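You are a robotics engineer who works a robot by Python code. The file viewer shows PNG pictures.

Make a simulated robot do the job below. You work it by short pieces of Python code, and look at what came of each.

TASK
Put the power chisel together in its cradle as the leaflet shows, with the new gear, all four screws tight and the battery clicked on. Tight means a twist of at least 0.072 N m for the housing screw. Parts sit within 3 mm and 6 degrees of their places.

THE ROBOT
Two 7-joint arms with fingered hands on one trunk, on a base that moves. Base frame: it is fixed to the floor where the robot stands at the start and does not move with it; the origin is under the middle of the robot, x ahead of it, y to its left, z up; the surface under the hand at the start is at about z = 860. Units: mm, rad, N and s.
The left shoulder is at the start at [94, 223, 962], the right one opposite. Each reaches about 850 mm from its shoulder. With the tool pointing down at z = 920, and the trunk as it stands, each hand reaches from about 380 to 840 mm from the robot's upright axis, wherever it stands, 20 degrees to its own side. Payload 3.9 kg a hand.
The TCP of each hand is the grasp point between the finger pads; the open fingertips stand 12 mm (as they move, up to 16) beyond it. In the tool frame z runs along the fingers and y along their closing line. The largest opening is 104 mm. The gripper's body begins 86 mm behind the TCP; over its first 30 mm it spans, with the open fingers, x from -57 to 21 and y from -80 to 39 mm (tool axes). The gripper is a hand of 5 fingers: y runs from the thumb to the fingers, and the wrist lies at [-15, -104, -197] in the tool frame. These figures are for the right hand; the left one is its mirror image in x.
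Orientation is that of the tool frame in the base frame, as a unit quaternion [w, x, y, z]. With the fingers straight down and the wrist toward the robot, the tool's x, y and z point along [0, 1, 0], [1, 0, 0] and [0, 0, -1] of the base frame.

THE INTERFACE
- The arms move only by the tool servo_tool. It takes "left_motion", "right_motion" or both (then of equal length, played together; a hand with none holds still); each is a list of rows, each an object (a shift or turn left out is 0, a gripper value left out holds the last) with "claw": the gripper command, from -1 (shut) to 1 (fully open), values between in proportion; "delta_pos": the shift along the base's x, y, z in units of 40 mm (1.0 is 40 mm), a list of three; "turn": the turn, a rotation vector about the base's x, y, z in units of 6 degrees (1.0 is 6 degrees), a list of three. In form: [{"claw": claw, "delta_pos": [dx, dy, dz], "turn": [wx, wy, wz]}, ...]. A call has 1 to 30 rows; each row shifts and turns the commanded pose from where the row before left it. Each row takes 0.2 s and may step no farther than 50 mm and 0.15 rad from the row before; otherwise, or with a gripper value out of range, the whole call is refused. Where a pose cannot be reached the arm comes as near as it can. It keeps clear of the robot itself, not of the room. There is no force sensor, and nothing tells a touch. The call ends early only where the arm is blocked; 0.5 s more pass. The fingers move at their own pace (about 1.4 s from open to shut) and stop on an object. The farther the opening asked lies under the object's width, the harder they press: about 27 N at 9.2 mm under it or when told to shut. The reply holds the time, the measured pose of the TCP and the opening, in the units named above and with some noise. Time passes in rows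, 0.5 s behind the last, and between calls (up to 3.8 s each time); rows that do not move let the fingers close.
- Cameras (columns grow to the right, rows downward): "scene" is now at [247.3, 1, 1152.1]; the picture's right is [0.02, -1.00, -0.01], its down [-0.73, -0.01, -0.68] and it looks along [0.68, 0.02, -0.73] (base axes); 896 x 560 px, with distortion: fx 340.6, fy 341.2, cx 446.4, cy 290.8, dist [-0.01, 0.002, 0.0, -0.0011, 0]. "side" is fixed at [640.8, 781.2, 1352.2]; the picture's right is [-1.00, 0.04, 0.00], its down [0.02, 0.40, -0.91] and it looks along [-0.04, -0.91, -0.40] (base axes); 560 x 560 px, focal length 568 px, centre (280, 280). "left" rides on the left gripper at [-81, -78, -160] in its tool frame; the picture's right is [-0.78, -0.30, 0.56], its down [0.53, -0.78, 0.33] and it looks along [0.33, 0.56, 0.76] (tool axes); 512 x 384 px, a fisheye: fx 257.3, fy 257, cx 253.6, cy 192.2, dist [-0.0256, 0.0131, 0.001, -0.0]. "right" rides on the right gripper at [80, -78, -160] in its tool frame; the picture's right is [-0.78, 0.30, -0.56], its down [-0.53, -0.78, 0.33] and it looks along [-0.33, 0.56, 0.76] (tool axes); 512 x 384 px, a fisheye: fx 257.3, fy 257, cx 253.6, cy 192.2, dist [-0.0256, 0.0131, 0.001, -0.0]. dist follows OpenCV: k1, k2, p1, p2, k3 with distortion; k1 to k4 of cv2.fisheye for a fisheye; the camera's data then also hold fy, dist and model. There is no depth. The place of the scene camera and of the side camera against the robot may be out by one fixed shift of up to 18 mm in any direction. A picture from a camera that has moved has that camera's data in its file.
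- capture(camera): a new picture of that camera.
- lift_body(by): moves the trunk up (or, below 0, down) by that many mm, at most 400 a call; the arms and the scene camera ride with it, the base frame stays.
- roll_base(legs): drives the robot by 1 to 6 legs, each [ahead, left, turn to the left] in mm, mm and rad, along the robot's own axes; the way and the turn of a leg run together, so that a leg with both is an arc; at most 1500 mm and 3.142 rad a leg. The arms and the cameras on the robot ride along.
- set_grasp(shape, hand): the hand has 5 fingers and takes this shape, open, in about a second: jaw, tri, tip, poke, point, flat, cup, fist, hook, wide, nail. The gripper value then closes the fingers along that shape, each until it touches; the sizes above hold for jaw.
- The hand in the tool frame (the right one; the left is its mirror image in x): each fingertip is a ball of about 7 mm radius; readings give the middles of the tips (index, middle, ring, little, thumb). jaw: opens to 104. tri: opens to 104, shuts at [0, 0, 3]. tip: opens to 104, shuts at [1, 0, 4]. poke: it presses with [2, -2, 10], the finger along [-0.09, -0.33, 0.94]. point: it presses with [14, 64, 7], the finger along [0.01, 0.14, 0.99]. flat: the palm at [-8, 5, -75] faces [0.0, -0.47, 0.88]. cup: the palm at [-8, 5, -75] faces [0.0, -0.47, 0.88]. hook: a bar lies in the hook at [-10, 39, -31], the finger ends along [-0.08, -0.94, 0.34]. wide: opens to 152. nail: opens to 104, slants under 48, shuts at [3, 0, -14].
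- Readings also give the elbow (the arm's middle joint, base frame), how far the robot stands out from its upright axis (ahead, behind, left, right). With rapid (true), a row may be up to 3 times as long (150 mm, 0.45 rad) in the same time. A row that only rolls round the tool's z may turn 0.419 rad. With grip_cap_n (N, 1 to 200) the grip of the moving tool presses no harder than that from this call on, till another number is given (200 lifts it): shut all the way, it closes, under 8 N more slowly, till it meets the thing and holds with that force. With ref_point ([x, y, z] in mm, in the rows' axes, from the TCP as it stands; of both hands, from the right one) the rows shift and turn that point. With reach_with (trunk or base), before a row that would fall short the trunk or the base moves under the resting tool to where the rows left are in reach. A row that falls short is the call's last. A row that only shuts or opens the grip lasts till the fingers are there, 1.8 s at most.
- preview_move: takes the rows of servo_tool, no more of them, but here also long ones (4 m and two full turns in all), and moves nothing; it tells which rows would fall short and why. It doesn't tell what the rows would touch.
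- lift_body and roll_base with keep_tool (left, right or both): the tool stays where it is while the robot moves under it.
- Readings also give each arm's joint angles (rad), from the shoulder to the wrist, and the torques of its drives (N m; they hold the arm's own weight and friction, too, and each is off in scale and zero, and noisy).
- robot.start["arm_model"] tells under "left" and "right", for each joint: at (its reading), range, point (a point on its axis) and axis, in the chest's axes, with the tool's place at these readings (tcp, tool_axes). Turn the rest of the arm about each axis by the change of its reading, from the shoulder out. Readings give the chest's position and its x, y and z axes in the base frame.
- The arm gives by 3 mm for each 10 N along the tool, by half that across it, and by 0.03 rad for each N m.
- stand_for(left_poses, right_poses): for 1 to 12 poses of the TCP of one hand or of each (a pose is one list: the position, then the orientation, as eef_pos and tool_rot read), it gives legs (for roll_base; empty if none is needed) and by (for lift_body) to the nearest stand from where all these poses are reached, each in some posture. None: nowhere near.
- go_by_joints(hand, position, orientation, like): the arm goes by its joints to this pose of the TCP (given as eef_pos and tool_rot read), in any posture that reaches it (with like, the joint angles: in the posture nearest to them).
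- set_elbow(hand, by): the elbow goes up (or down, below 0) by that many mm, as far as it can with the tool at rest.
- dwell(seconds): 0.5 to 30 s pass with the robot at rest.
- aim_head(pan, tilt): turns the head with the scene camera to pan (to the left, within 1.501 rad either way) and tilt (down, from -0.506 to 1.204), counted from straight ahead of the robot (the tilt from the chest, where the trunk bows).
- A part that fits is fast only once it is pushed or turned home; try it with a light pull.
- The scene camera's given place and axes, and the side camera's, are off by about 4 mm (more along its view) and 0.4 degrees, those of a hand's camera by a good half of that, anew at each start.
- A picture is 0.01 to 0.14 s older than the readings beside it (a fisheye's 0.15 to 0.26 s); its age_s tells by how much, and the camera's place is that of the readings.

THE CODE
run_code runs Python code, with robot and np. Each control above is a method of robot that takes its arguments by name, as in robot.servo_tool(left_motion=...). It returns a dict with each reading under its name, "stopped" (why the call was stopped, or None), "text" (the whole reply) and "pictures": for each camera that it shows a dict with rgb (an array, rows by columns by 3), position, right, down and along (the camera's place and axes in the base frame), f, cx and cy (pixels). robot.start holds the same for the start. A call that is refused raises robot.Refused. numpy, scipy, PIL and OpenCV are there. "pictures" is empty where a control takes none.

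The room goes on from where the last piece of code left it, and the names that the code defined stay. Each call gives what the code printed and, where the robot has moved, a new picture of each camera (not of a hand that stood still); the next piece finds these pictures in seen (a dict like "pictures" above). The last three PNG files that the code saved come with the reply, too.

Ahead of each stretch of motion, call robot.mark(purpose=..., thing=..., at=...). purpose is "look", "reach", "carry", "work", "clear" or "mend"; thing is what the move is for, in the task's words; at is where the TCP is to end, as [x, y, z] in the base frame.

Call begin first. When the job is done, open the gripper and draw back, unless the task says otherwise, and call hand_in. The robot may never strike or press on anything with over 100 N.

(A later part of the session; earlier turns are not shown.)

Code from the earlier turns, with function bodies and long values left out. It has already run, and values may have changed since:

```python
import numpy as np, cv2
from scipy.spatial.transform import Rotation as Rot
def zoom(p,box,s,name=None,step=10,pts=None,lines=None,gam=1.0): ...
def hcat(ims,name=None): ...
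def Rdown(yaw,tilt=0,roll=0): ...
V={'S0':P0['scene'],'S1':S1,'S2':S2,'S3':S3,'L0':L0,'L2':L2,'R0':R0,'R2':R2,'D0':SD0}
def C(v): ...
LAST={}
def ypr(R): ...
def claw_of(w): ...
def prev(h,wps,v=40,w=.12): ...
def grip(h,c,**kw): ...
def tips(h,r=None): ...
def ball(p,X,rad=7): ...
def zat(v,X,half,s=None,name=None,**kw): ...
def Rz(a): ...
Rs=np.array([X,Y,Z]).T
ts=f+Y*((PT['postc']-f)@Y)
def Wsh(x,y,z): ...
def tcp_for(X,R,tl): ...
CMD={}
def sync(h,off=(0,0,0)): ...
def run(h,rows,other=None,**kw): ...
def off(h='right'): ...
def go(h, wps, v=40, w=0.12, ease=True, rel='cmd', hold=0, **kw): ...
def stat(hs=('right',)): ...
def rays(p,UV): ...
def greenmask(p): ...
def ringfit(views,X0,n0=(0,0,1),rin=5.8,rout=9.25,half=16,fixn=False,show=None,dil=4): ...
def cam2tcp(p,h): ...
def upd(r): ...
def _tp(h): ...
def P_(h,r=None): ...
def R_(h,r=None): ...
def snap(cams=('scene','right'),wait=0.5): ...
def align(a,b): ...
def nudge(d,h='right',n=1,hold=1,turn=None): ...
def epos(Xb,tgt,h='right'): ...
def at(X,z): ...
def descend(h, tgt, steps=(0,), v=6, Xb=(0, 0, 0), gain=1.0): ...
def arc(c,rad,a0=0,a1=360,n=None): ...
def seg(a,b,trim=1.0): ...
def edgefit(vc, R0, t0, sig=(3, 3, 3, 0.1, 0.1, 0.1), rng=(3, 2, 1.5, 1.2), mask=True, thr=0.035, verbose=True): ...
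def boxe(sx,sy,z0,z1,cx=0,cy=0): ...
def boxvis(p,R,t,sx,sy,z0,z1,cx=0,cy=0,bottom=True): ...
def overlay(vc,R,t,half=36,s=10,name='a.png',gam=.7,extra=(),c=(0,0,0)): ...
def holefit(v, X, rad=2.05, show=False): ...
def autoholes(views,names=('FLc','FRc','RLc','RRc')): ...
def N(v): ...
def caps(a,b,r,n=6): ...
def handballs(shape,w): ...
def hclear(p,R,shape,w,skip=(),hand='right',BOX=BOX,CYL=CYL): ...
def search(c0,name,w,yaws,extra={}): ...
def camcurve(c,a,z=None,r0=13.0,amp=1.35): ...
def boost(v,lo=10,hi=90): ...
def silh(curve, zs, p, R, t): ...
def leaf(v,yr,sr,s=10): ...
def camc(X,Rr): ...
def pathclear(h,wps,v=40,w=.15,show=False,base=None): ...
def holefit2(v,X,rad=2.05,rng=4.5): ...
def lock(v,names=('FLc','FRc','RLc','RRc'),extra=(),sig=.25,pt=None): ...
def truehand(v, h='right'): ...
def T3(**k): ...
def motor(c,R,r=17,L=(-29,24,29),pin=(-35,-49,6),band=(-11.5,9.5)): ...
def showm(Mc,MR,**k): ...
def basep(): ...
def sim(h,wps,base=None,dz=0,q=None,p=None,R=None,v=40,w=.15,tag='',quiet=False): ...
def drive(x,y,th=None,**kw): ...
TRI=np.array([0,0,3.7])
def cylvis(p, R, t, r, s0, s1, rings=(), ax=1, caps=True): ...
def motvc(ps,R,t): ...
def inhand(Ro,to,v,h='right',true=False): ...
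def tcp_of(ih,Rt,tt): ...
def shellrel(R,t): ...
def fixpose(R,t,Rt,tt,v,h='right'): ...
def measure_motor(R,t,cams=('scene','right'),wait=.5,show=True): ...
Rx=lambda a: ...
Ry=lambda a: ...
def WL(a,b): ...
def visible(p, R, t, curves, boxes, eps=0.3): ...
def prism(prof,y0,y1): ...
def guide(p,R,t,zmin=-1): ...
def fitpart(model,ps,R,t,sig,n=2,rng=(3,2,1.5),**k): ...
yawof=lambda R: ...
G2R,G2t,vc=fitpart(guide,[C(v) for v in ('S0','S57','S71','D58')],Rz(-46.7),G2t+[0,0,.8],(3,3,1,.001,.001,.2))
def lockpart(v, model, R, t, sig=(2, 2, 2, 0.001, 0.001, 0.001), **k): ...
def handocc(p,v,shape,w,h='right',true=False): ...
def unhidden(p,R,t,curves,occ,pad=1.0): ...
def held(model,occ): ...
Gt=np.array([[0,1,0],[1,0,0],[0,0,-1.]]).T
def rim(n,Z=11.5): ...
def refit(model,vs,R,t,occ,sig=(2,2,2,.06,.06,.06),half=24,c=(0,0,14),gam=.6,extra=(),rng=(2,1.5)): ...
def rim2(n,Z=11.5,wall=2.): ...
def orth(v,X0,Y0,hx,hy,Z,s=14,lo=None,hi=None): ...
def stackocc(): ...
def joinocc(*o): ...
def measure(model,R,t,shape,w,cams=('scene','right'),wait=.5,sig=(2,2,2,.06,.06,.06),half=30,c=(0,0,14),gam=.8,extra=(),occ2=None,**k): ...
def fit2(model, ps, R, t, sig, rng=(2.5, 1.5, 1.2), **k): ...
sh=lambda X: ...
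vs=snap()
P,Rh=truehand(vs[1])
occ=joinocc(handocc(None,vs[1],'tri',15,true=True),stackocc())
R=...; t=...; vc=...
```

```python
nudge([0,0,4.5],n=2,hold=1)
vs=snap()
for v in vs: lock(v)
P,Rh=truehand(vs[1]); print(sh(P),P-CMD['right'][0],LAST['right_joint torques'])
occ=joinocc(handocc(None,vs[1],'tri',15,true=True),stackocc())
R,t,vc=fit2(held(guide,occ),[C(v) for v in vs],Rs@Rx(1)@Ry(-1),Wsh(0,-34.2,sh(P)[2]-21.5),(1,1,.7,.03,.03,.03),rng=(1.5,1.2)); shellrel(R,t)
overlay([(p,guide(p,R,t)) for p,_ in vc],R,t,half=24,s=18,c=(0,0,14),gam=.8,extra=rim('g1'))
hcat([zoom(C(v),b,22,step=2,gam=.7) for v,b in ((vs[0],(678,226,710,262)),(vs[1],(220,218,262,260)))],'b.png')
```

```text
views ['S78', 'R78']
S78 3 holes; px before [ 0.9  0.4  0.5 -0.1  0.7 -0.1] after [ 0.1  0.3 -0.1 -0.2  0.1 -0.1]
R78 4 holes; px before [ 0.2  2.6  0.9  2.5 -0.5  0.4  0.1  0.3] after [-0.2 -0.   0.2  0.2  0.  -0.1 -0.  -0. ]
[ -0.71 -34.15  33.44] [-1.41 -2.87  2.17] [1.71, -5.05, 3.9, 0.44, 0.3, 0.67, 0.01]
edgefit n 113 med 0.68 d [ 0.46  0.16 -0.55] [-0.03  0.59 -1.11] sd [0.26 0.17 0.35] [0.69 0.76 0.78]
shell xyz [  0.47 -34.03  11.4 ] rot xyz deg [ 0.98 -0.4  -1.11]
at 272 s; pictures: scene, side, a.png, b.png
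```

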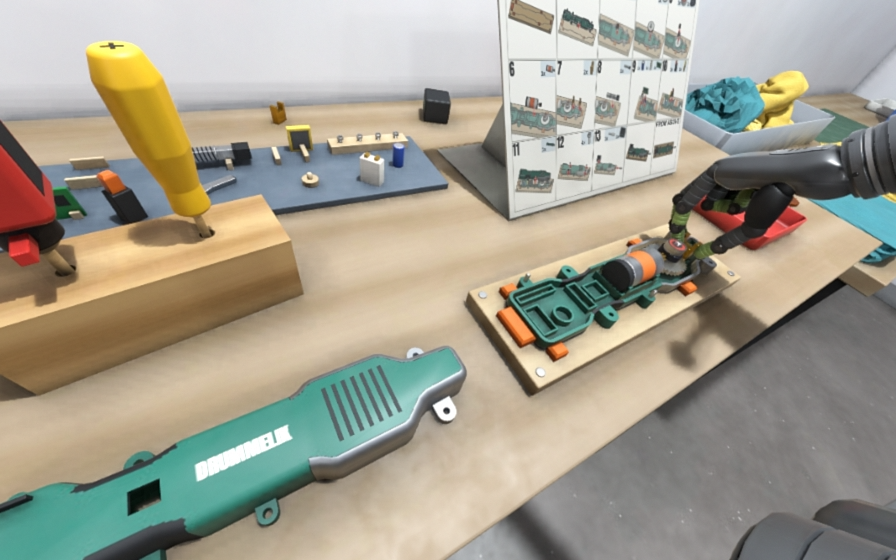

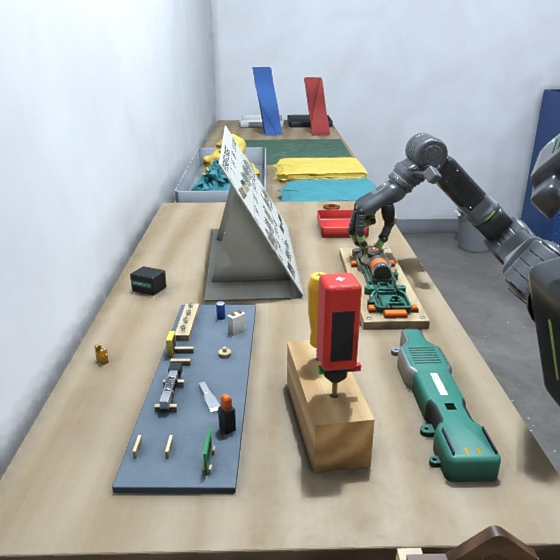

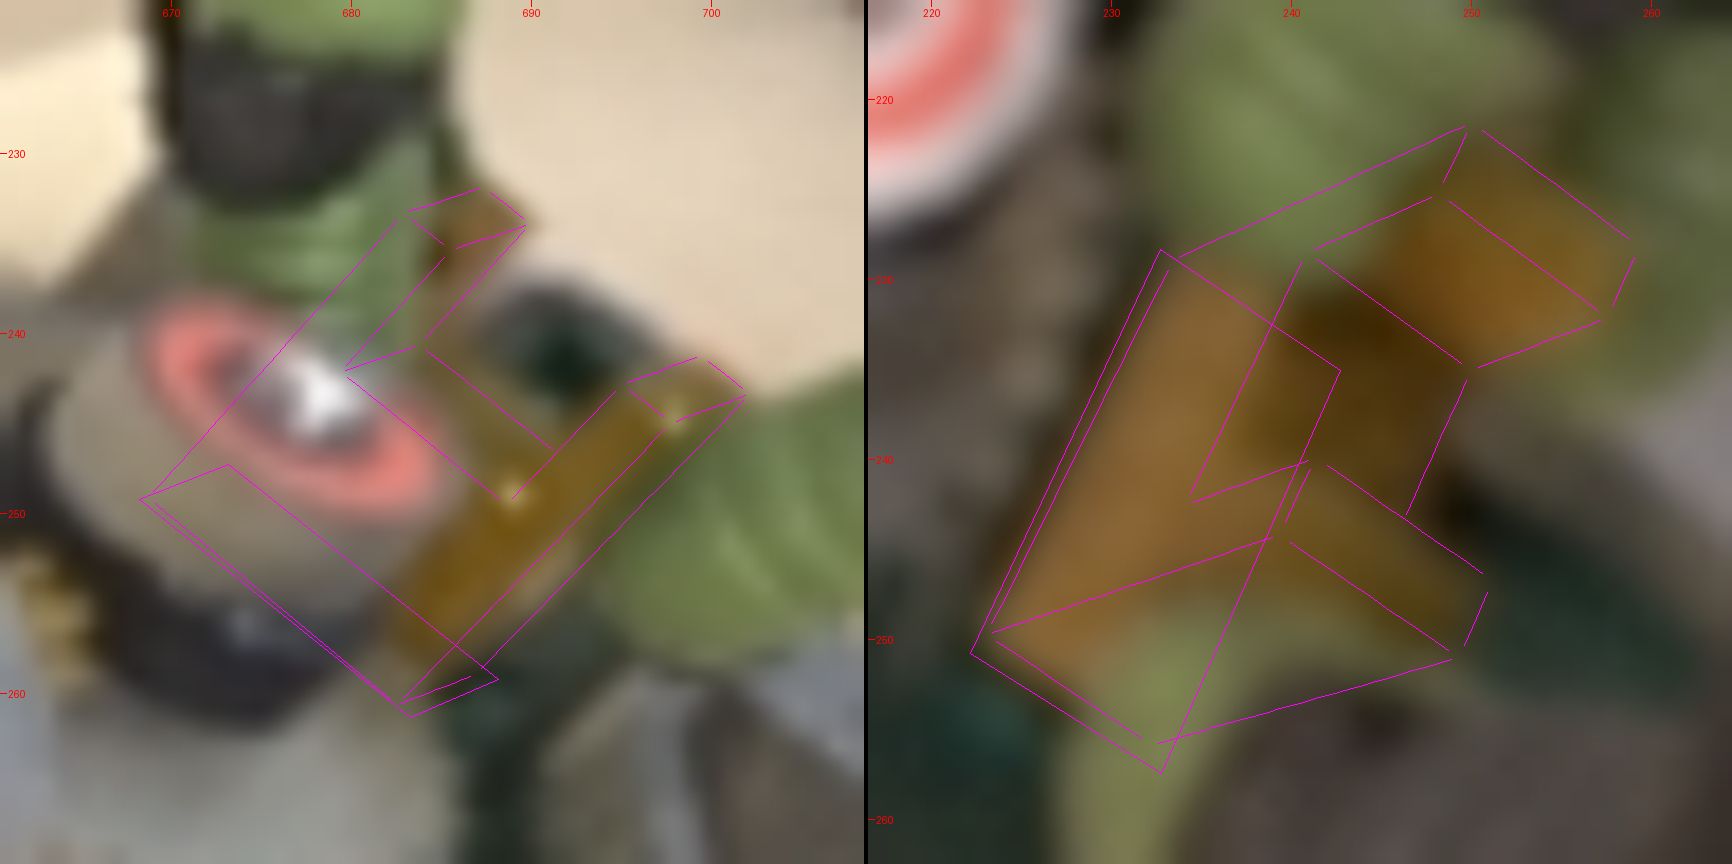

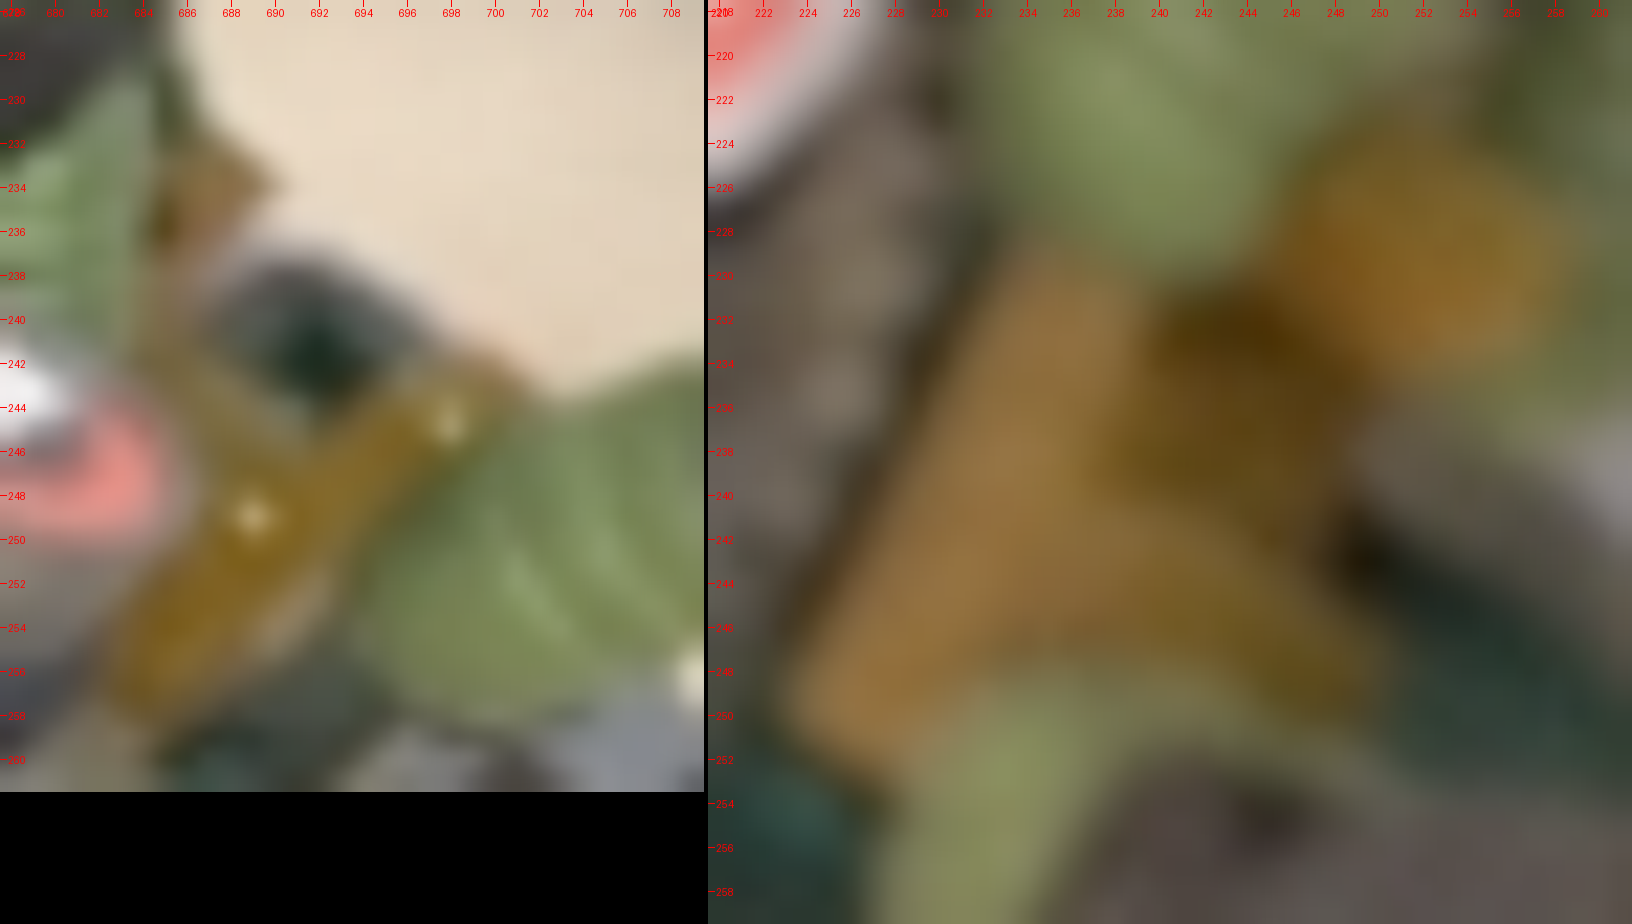

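```python
def about(F,Rr,d=(0,0,0),h='right',P=None):
    # command that turns the hand about world point F and shifts it by d
    P=CMD[h][0] if P is None else P
    return CMD[h][0]+(np.array(F)+Rr@(P-np.array(F))-P)+np.array(d), Rr@CMD[h][1]
pa,Ra=about(Wsh(11.3,-34,11.5),Rz(1)@Ry(-3),(0,0,.5),P=P); print(pa-CMD['right'][0])
go('right',[(pa,Ra)],v=3,w=.06,ease=False)
nudge([-1.7,0,0],hold=1); nudge([0,0,-3.5],n=2,hold=1); print(LAST['right_joint torques'])
vs=snap()
for v in vs: lock(v)
P,Rh=truehand(vs[1]); print(sh(P),P-CMD['right'][0],LAST['right_joint torques'])
occ=joinocc(handocc(None,vs[1],'tri',15,true=True),stackocc())
R,t,vc=fit2(held(guide,occ),[C(v) for v in vs],Rs@Rx(1)@Ry(-4),Wsh(-.4,-34.1,sh(P)[2]-22),(1,1,.7,.03,.03,.03),rng=(1.5,1.2)); shellrel(R,t)
overlay([(p,guide(p,R,t)) for p,_ in vc],R,t,half=24,s=18,c=(0,0,14),gam=.8,extra=rim('g1'))
```

```text
[-1.13 -0.23 -0.16]
rows 1 err [-1.25 -1.15  2.17] [ 0.11 -0.12 -0.04] meas-cmd [-1.25 -1.15  2.17] [ 0.11 -0.12 -0.04]
[1.3, -5.56, 4.62, 0.7, 0.25, 1.04, -0.02]
views ['S79', 'R79']
S79 3 holes; px before [ 0.9  0.1  0.5 -0.2  0.6 -0.2] after [ 0.1  0.2 -0.1 -0.1  0.  -0.1]
R79 3 holes; px before [ 0.5  1.8 -0.1  1.   0.1  1. ] after [ 0.   0.1 -0.  -0.1  0.   0.1]
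[ -2.09 -34.11  29.09] [ 0.03 -2.57  1.47] [1.72, -6.06, 4.96, 0.68, 0.29, 0.92, 0.0]
edgefit n 111 med 0.62 d [ 0.03 -0.62  1.26] [-3.89 -0.46  0.47] sd [0.29 0.18 0.34] [0.6  0.83 0.89]
shell xyz [ -0.45 -34.74   8.33] rot xyz deg [-2.9  -4.46  0.29]
at 275 s; pictures: scene, right, side, a.png
```

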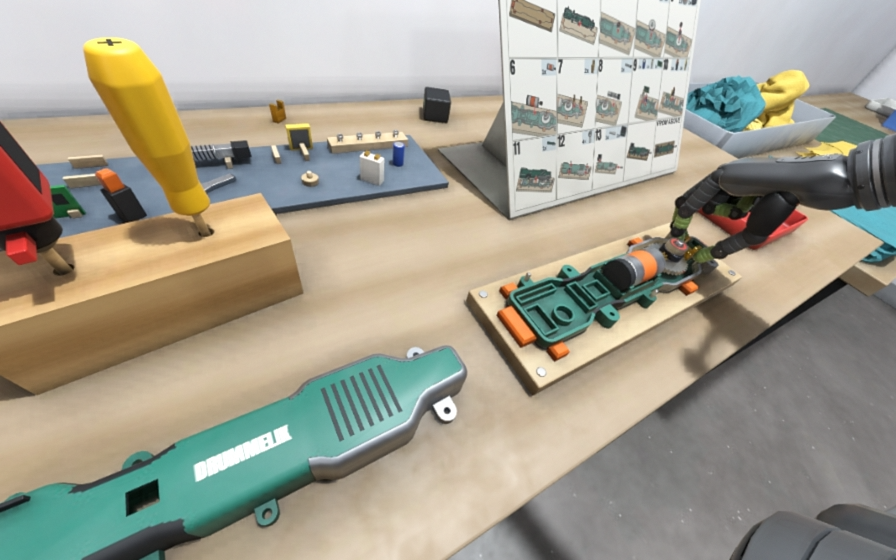

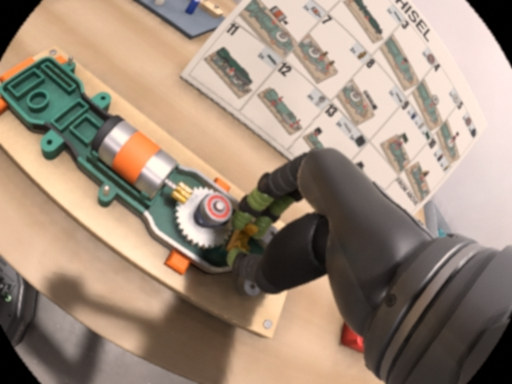

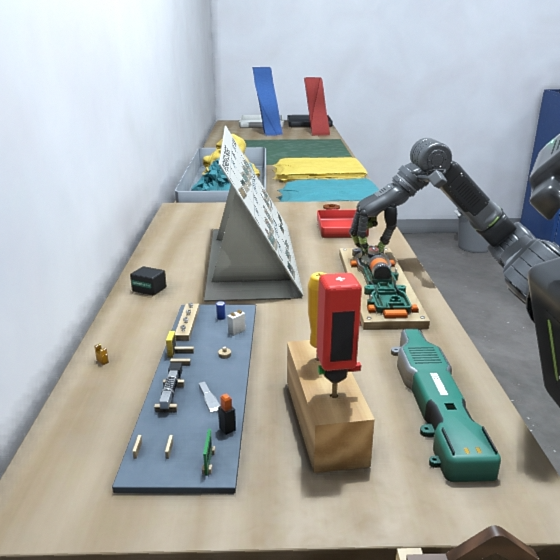

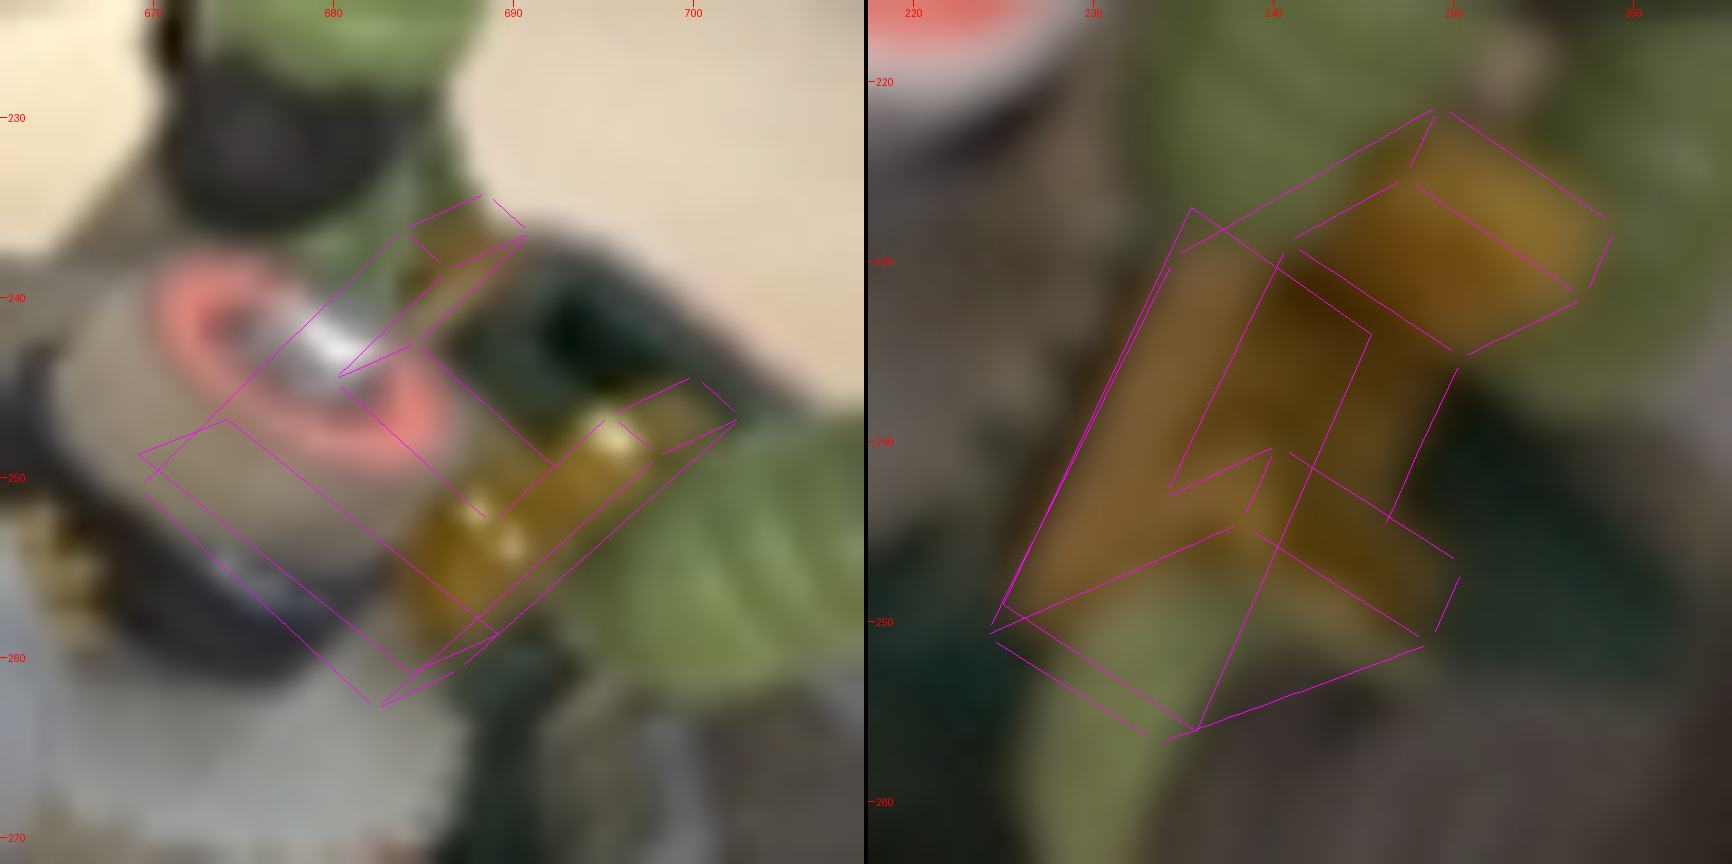

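```python
pa,Ra=about(Wsh(-.4,-34.1,7),Ry(3.5),(0,0,-3.),P=P)
go('right',[(pa,Ra)],v=1.8,w=.04,ease=False,hold=1); print(LAST['right_joint torques'])
robot.mark(purpose='clear',thing='first brass guide',at=[float(x) for x in CMD['right'][0]+[0,0,40]])
grip('right',claw_of(30))
go('right',[(CMD['right'][0]+[0,-1,15],None),(CMD['right'][0]+[0,0,42],None)],v=[8,20])
vs=snap()
for v in vs: lock(v)
occ=joinocc(handocc(None,vs[1],'tri',30,true=True),stackocc())
R,t,vc=fit2(held(guide,occ),[C(v) for v in vs],Rs,Wsh(-.2,-34.1,3),(1,1,1.5,.03,.03,.03),rng=(2,1.5,1.2)); shellrel(R,t)
overlay([(p,guide(p,R,t)) for p,_ in vc],R,t,half=24,s=18,c=(0,0,14),gam=.8,extra=rim('g1'))
```

```text
rows 2 err [-0.13 -2.36  2.24] [ 0.23 -0.32 -0.15] meas-cmd [-0.13 -2.36  2.24] [ 0.23 -0.32 -0.15]
[1.17, -5.26, 3.82, 1.11, 0.31, 0.76, -0.05]
rows 5 err [0.82 0.05 1.23] None meas-cmd [0.82 0.05 1.23] [ 0.28 -0.29 -0.04]
views ['S80', 'R80']
S80 4 holes; px before [ 0.5 -0.   0.6  0.1  0.5 -0.3  0.6 -0.2] after [-0.1  0.   0.1  0.2  0.  -0.1  0.2 -0.1]
R80 4 holes; px before [1.7 1.9 1.7 1.9 1.4 1.6 1.4 1.7] after [-0.   0.   0.1  0.   0.  -0.1  0.   0.1]
edgefit n 145 med 0.73 d [-1.39  0.36  1.43] [-0.82  1.15  1.39] sd [0.35 0.22 0.39] [0.64 0.76 0.58]
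shell xyz [ -1.59 -33.74   4.43] rot xyz deg [-0.82  1.15  1.39]
at 279 s; pictures: scene, right, side, a.png
```

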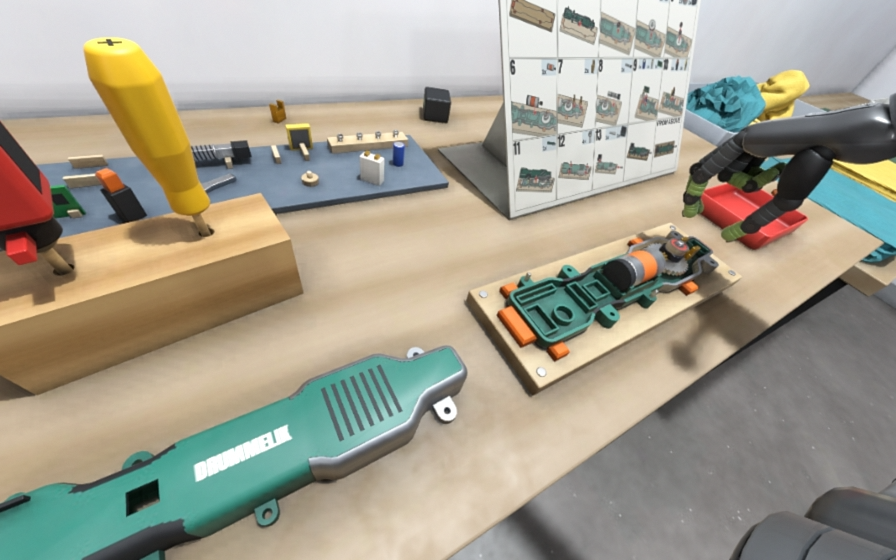

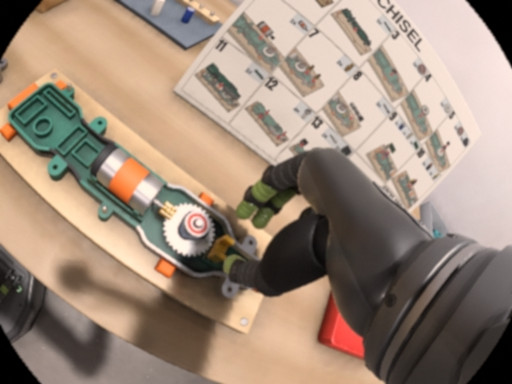

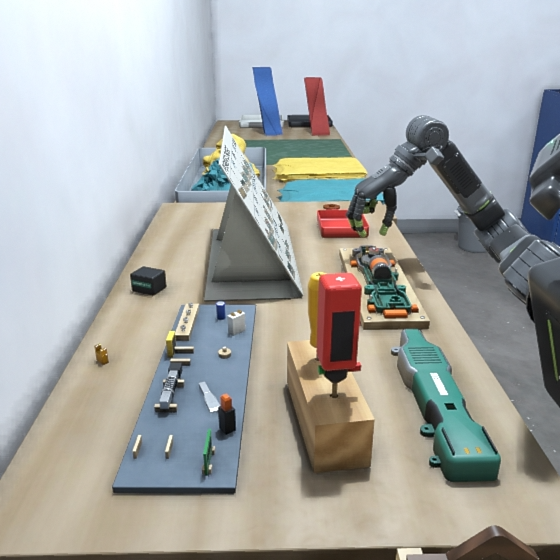

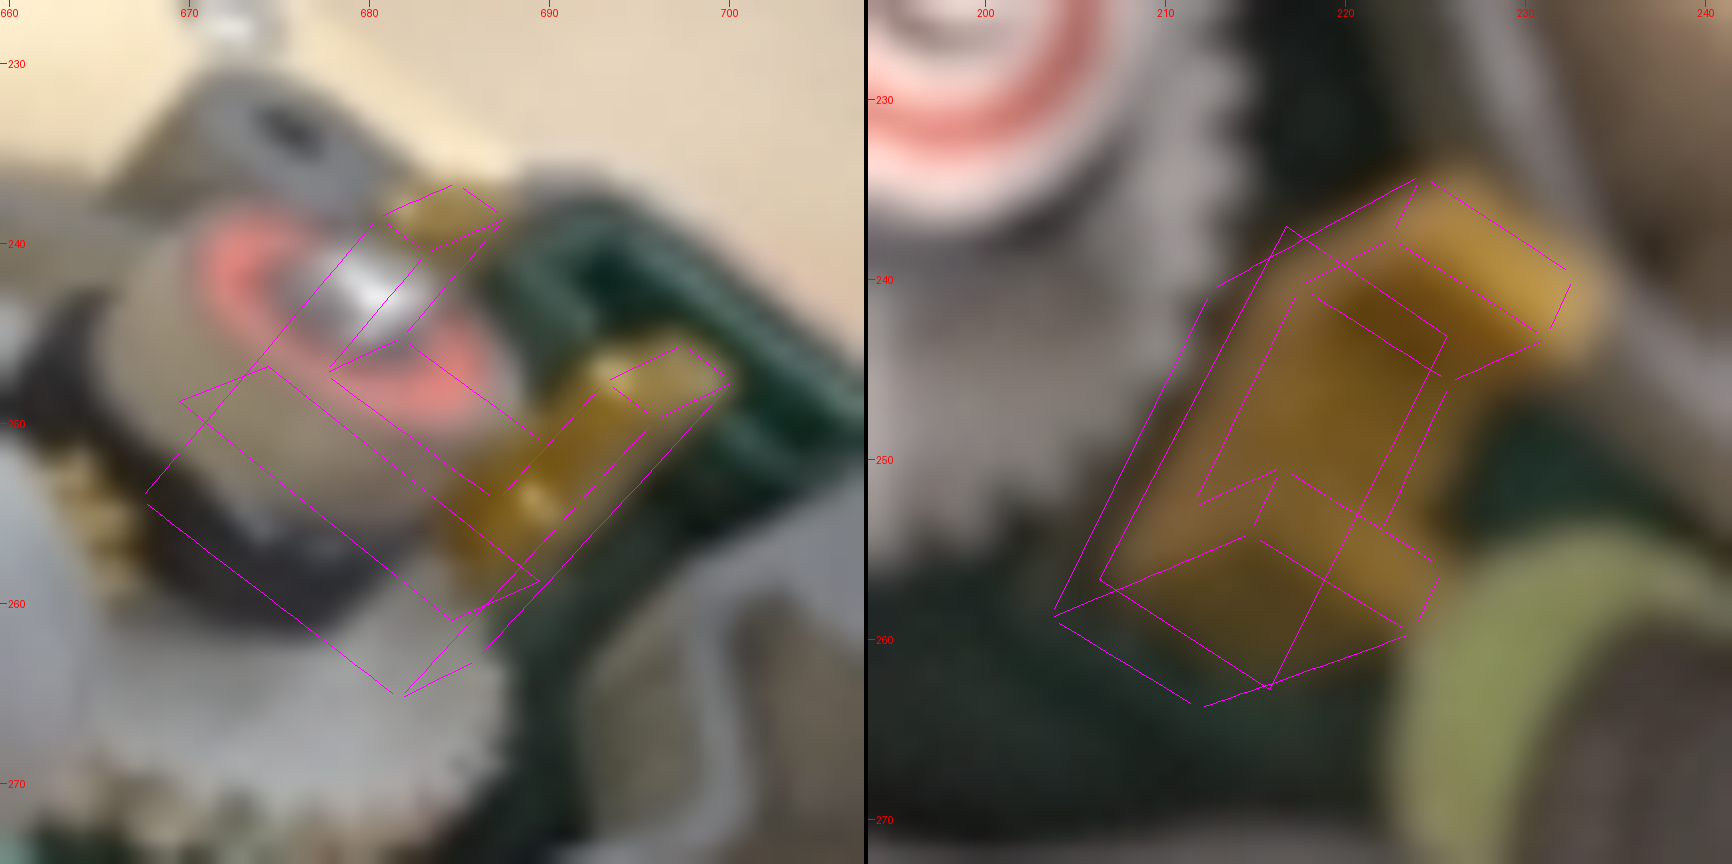

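```python
for nm,a,b in (('far',(684.5,238.2),(228.7,239.3)),('near',(696.3,247.3),(220.5,255.7))):
    X,e=T3(S80=a,R80=b); print(nm,sh(X),e)
R,t,vc=fit2(held(lambda p,R,t:guide(p,R,t,zmin=9),occ),[C(v) for v in vs],Rs,Wsh(-.2,-34.1,4.5),(.5,.5,2,.015,.015,.015),rng=(1.5,1.2)); shellrel(R,t)
overlay(vc,R,t,half=24,s=18,c=(0,0,14),gam=.8,extra=rim('g1'))
# floor of the pockets, from the look into the outer one
hcat([orth(v,0,-78.1,19,12,3,12) for v in ('R54','R57','R49','S35')],'b.png')
```

```text
far [  7.93 -34.18  30.6 ] [[0.0, 0.0], [0.0, -0.1]]
near [ -9.57 -34.31  30.4 ] [[0.2, 0.3], [0.3, -0.4]]
edgefit n 128 med 1.04 d [ 0.05 -0.28  0.02] [-0.02 -0.82  0.27] sd [0.38 0.34 0.42] [0.74 0.85 0.71]
shell xyz [ -0.15 -34.38   4.52] rot xyz deg [-0.02 -0.82  0.27]
at 279 s; pictures: a.png, b.png
```

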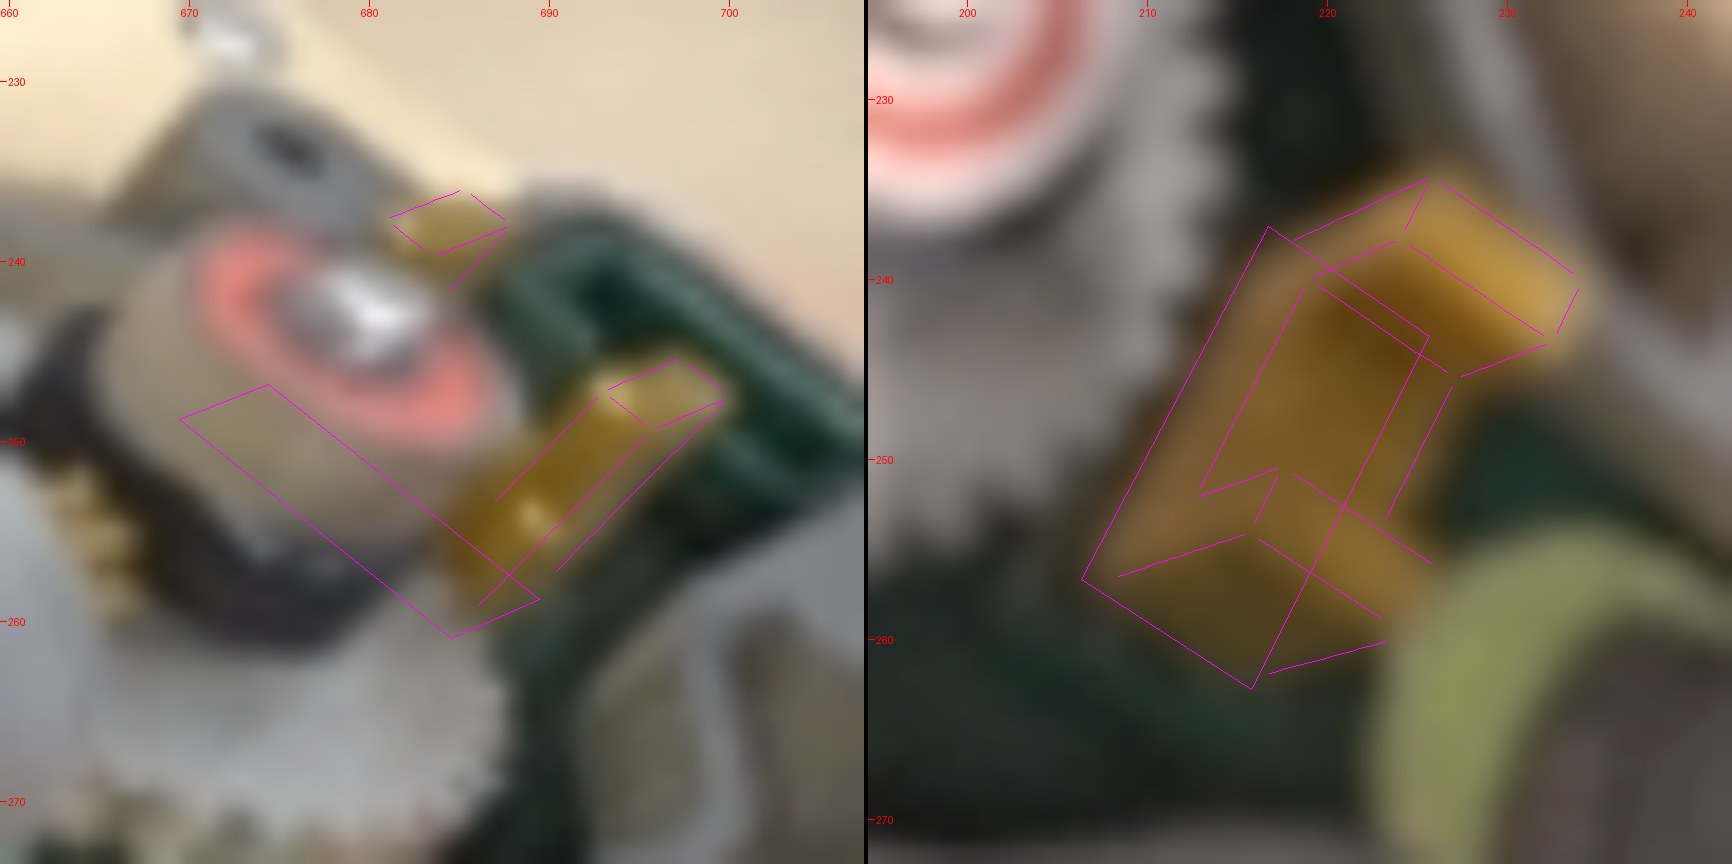

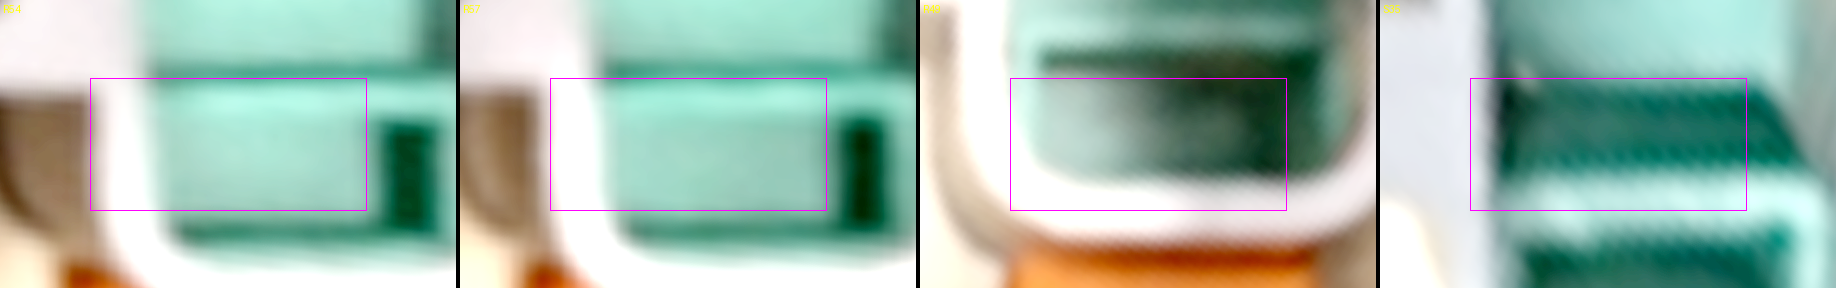

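```python
for tl,rl in ((-5,5),(-8,8),(-10,12),(-5,15)):
    Rg2=Rdown(yawof(G2R),tl,rl); pg2=tcp_for(G2t+[0,0,20],Rg2,TRI)
    wps=[((480,-160,965),Rdown(-5,-3,8)),((640,-40,965),Rdown(-20,-4,8)),(pg2+[-20,0,55],Rg2),(pg2+[0,0,22],Rg2),(pg2,Rg2)]
    sim('right',wps,tag=str((tl,rl))); prev('right',wps)
print('wall',T3(S0=(450,131.5),S80=(270,106)))
```

```text
(-5, 5) rows 18 ikerr 0.079 margin (0.25, 4, 4) {} q [ 2.15  0.01 -1.96  0.54  1.34 -1.34  1.4 ] elbow [ 480.  -61. 1036.]
right hand would fall short: row 18, 19 (row 18: the arm is stretched; short by 19.0 mm and 0.035 rad; no clear posture reaches the last pose from here; it does with the base 100.0 mm ahead and 0.0 to the left; it does with the tool turned by [0.349, -0.384, 0.035] rad about the base axes; with reach_with the robot looks for a place from which the rows are in reach)
right fingertips at the last pose, as now bent (base frame): [[915.0, -4.0, 882.0], [903.0, -15.0, 881.0], [864.0, -5.0, 935.0], [855.0, -12.0, 941.0], [879.0, 24.0, 878.0]]
(-8, 8) rows 18 ikerr 0.030 margin (0.0, 4, 16) {'ydrv': (21, 'fore', 17), 'block': (51, 'fore', 17)} q [ 2.04 -0.24 -1.72  0.03  1.12 -1.24  1.17] elbow [ 472.   21. 1004.]
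right hand would fall short: row 18, 19 (row 18: the arm is stretched; short by 4.0 mm and 0.0 rad; the last pose is in reach with the trunk moved by -50.0 mm; with reach_with the robot looks for a place from which the rows are in reach)
right fingertips at the last pose, as now bent (base frame): [[915.0, -4.0, 883.0], [903.0, -15.0, 881.0], [861.0, -5.0, 933.0], [851.0, -11.0, 938.0], [879.0, 24.0, 877.0]]
(-10, 12) rows 18 ikerr 0.000 margin (0.25, 4, 4) {} q [ 2.06 -0.06 -1.71  0.38  1.03 -1.29  1.41] elbow [ 483.  -37. 1013.]
every row is in reach
right fingertips at the last pose, as now bent (base frame): [[915.0, -4.0, 885.0], [903.0, -15.0, 881.0], [857.0, -5.0, 930.0], [846.0, -12.0, 934.0], [880.0, 24.0, 877.0]]
(-5, 15) rows 18 ikerr 0.000 margin (0.25, 4, 4) {} q [ 2.07 -0.02 -1.67  0.4   1.1  -1.27  1.4 ] elbow [ 484.  -52. 1016.]
every row is in reach
right fingertips at the last pose, as now bent (base frame): [[915.0, -4.0, 883.0], [904.0, -15.0, 879.0], [858.0, -11.0, 929.0], [848.0, -18.0, 933.0], [879.0, 24.0, 879.0]]
wall (array([921.5,  12.6, 872.8]), [[-0.2, 1.5], [-0.2, -1.9]])
at 279 s; pictures: scene, side
```

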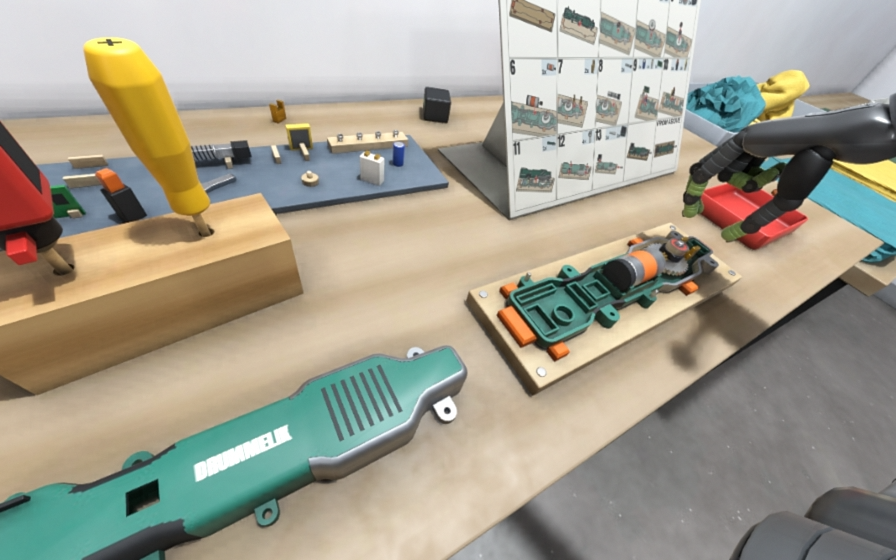

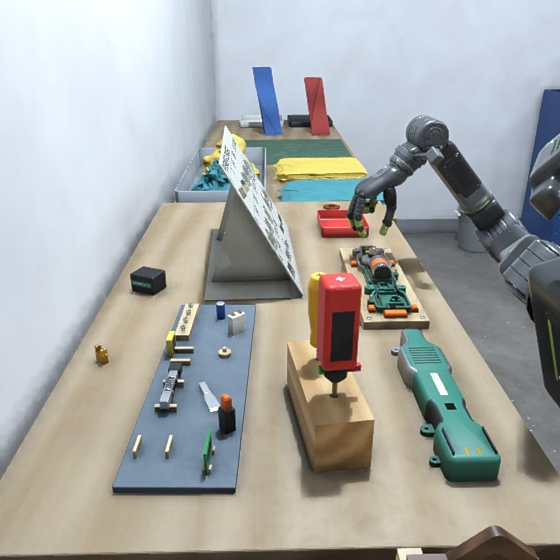

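```python
Rg2=Rdown(yawof(G2R),-6,15); pg2=tcp_for(G2t+[0,0,19],Rg2,TRI)
robot.mark(purpose='reach',thing='second brass guide',at=[float(x) for x in pg2])
wps=[((480,-160,965),Rdown(-5,-3,8),claw_of(36)),((640,-40,965),Rdown(-22,-5,12)),(pg2+[-30,-2,55],Rg2),(pg2+[-2,0,23],Rg2)]
sim('right',wps)
go('right',wps,v=[42,45,42,15],w=.12); stat()
vs=snap(('scene','right','side'),wait=.8)
P,vc,t2=lockpart(vs[1],guide,G2R,G2t); print('true-cmd',P-CMD['right'][0],off()[0],np.array(LAST['right_eef_pos'])-CMD['right'][0])
tp=tips('right')[[0,1,4]]
hcat([zat(C(v),G2t+[0,0,25],35,9,lines=[c@G2R.T+G2t for c in guide(C(v),G2R,G2t)]+[ball(C(v),x,7.5) for x in tp]) for v in vs],'a.png')
```

```text
rows 18 ikerr 0.000 margin (0.25, 4, 4) {} q [ 2.1  -0.03 -1.66  0.39  1.09 -1.29  1.38] elbow [ 482.  -48. 1026.]
rows 20 err [-1.59 -2.59  0.84] [-0.06  0.05 -0.14] meas-cmd [-1.59 -2.59  0.84] [-0.06  0.05 -0.14]
right t 284.4 [890.7    4.22 906.27] ypr [-48.6  -5.8  15. ] open 33.1 q [ 2.12  0.02 -1.65  0.48  1.07 -1.32  1.42] m-c [-1.59 -2.59  0.84]
views ['S81', 'R81', 'D81']
edgefit n 144 med 0.78 d [ 0.92 -0.3  -1.56] [-0.   -0.   -0.01] sd [1.1  0.36 2.14] [0.06 0.06 0.06]
true-cmd [ 0.09 -0.94  0.75] [-1.6  -2.13  0.93] [ 0.21 -0.3   0.38]
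at 285 s; pictures: scene, right, side, a.png
```

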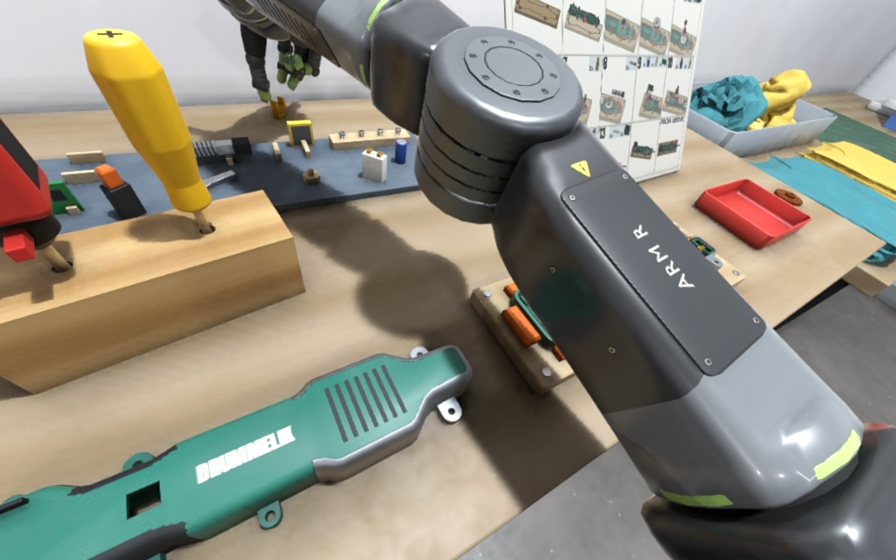

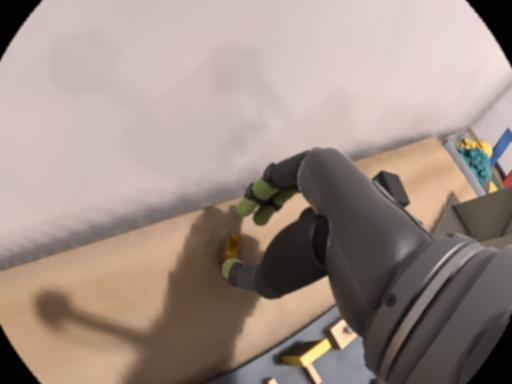

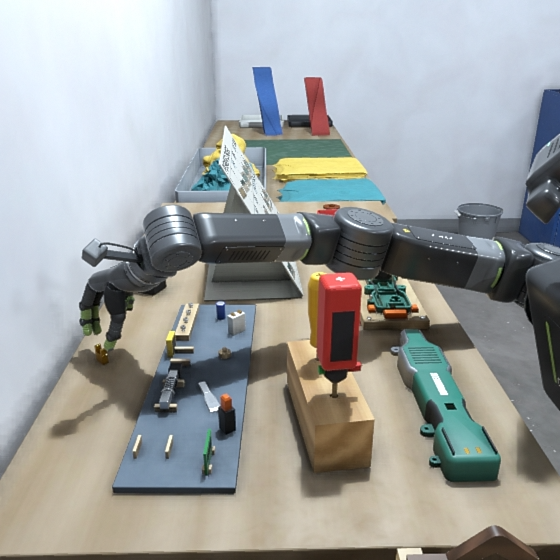

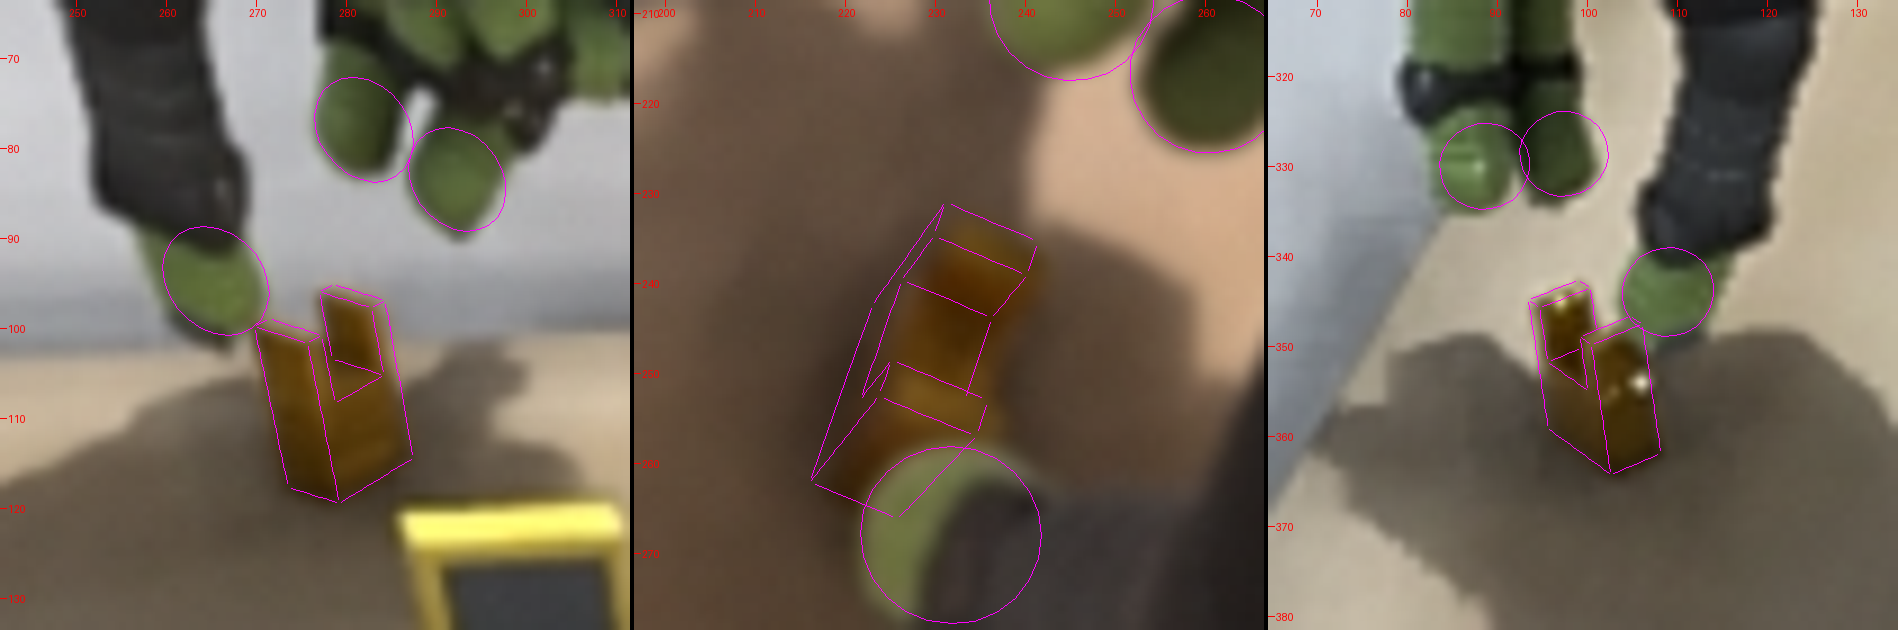

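```python
go('right',[(pg2+[0,.5,-.5],Rg2)],v=9,hold=1)
grip('right',-1,grip_cap_n=8); stat(); print(LAST['right_fingertips'])
robot.mark(purpose='carry',thing='second brass guide',at=[float(x) for x in Wsh(0,-78.1,27)])
go('right',[(CMD['right'][0]+[-4,0,22],None)],v=11); stat(); print(LAST['right_fingertips'])
vs=snap(('scene','right','side'),wait=.6)
P,Rh=V[vs[1]]['right_P'],V[vs[1]]['right_R']; occ=handocc(None,vs[1],'tri',15)
R,t,vc=fit2(held(guide,occ),[C(vs[0]),N(vs[1]),C(vs[2])],Rh@Gt@Rx(-6)@Ry(4),P+Rh@[-1.5,-2,22],(2,2,2,.1,.1,.1),rng=(3,2,1.5,1.2)); ihG=inhand(R,t,vs[1]); print(ihG[1],np.degrees(Rot.from_matrix(Gt.T@ihG[0]).as_rotvec()))
overlay([(p,guide(p,R,t)) for p,_ in vc],R,t,half=26,s=12,c=(0,0,14),gam=.6)
```

```text
rows 5 err [-0.89 -2.93  0.68] [-0.15  0.08 -0.09] meas-cmd [-0.89 -2.93  0.68] [-0.15  0.08 -0.09]
right t 288.3 [893.34   4.35 882.38] ypr [-48.58  -5.83  14.89] open 13.5 q [ 2.09  0.03 -1.71  0.52  1.1  -1.28  1.47] m-c [-0.96 -2.95  0.46]
[[9.6, 17.2, 4.5], [-8.6, 9.9, 1.6], [-24.6, -6.6, -60.2], [-35.1, -7.7, -66.0], [-2.1, -13.7, 2.6]]
rows 3 err [ 1.39 -1.01  0.32] None meas-cmd [ 1.39 -1.01  0.32] [-0.09  0.01 -0.05]
right t 289.3 [891.68   6.29 904.24] ypr [-48.51  -5.85  15.02] open 12.5 q [ 2.12  0.03 -1.69  0.5   1.11 -1.31  1.44] m-c [ 1.39 -1.01  0.32]
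[[9.5, 15.9, 4.4], [-8.9, 9.6, 1.9], [-25.5, -4.5, -65.1], [-36.9, -6.3, -70.1], [-1.6, -13.9, 2.5]]
views ['S82', 'R82', 'D82']
edgefit n 270 med 0.72 d [ 0.11 -1.86 -0.18] [-7.18  8.6  10.4 ] sd [0.27 0.13 0.13] [0.51 0.64 0.63]
[-3.37 -1.91 21.99] [-12.78  13.14  10.  ]
at 290 s; pictures: scene, right, side, a.png
```

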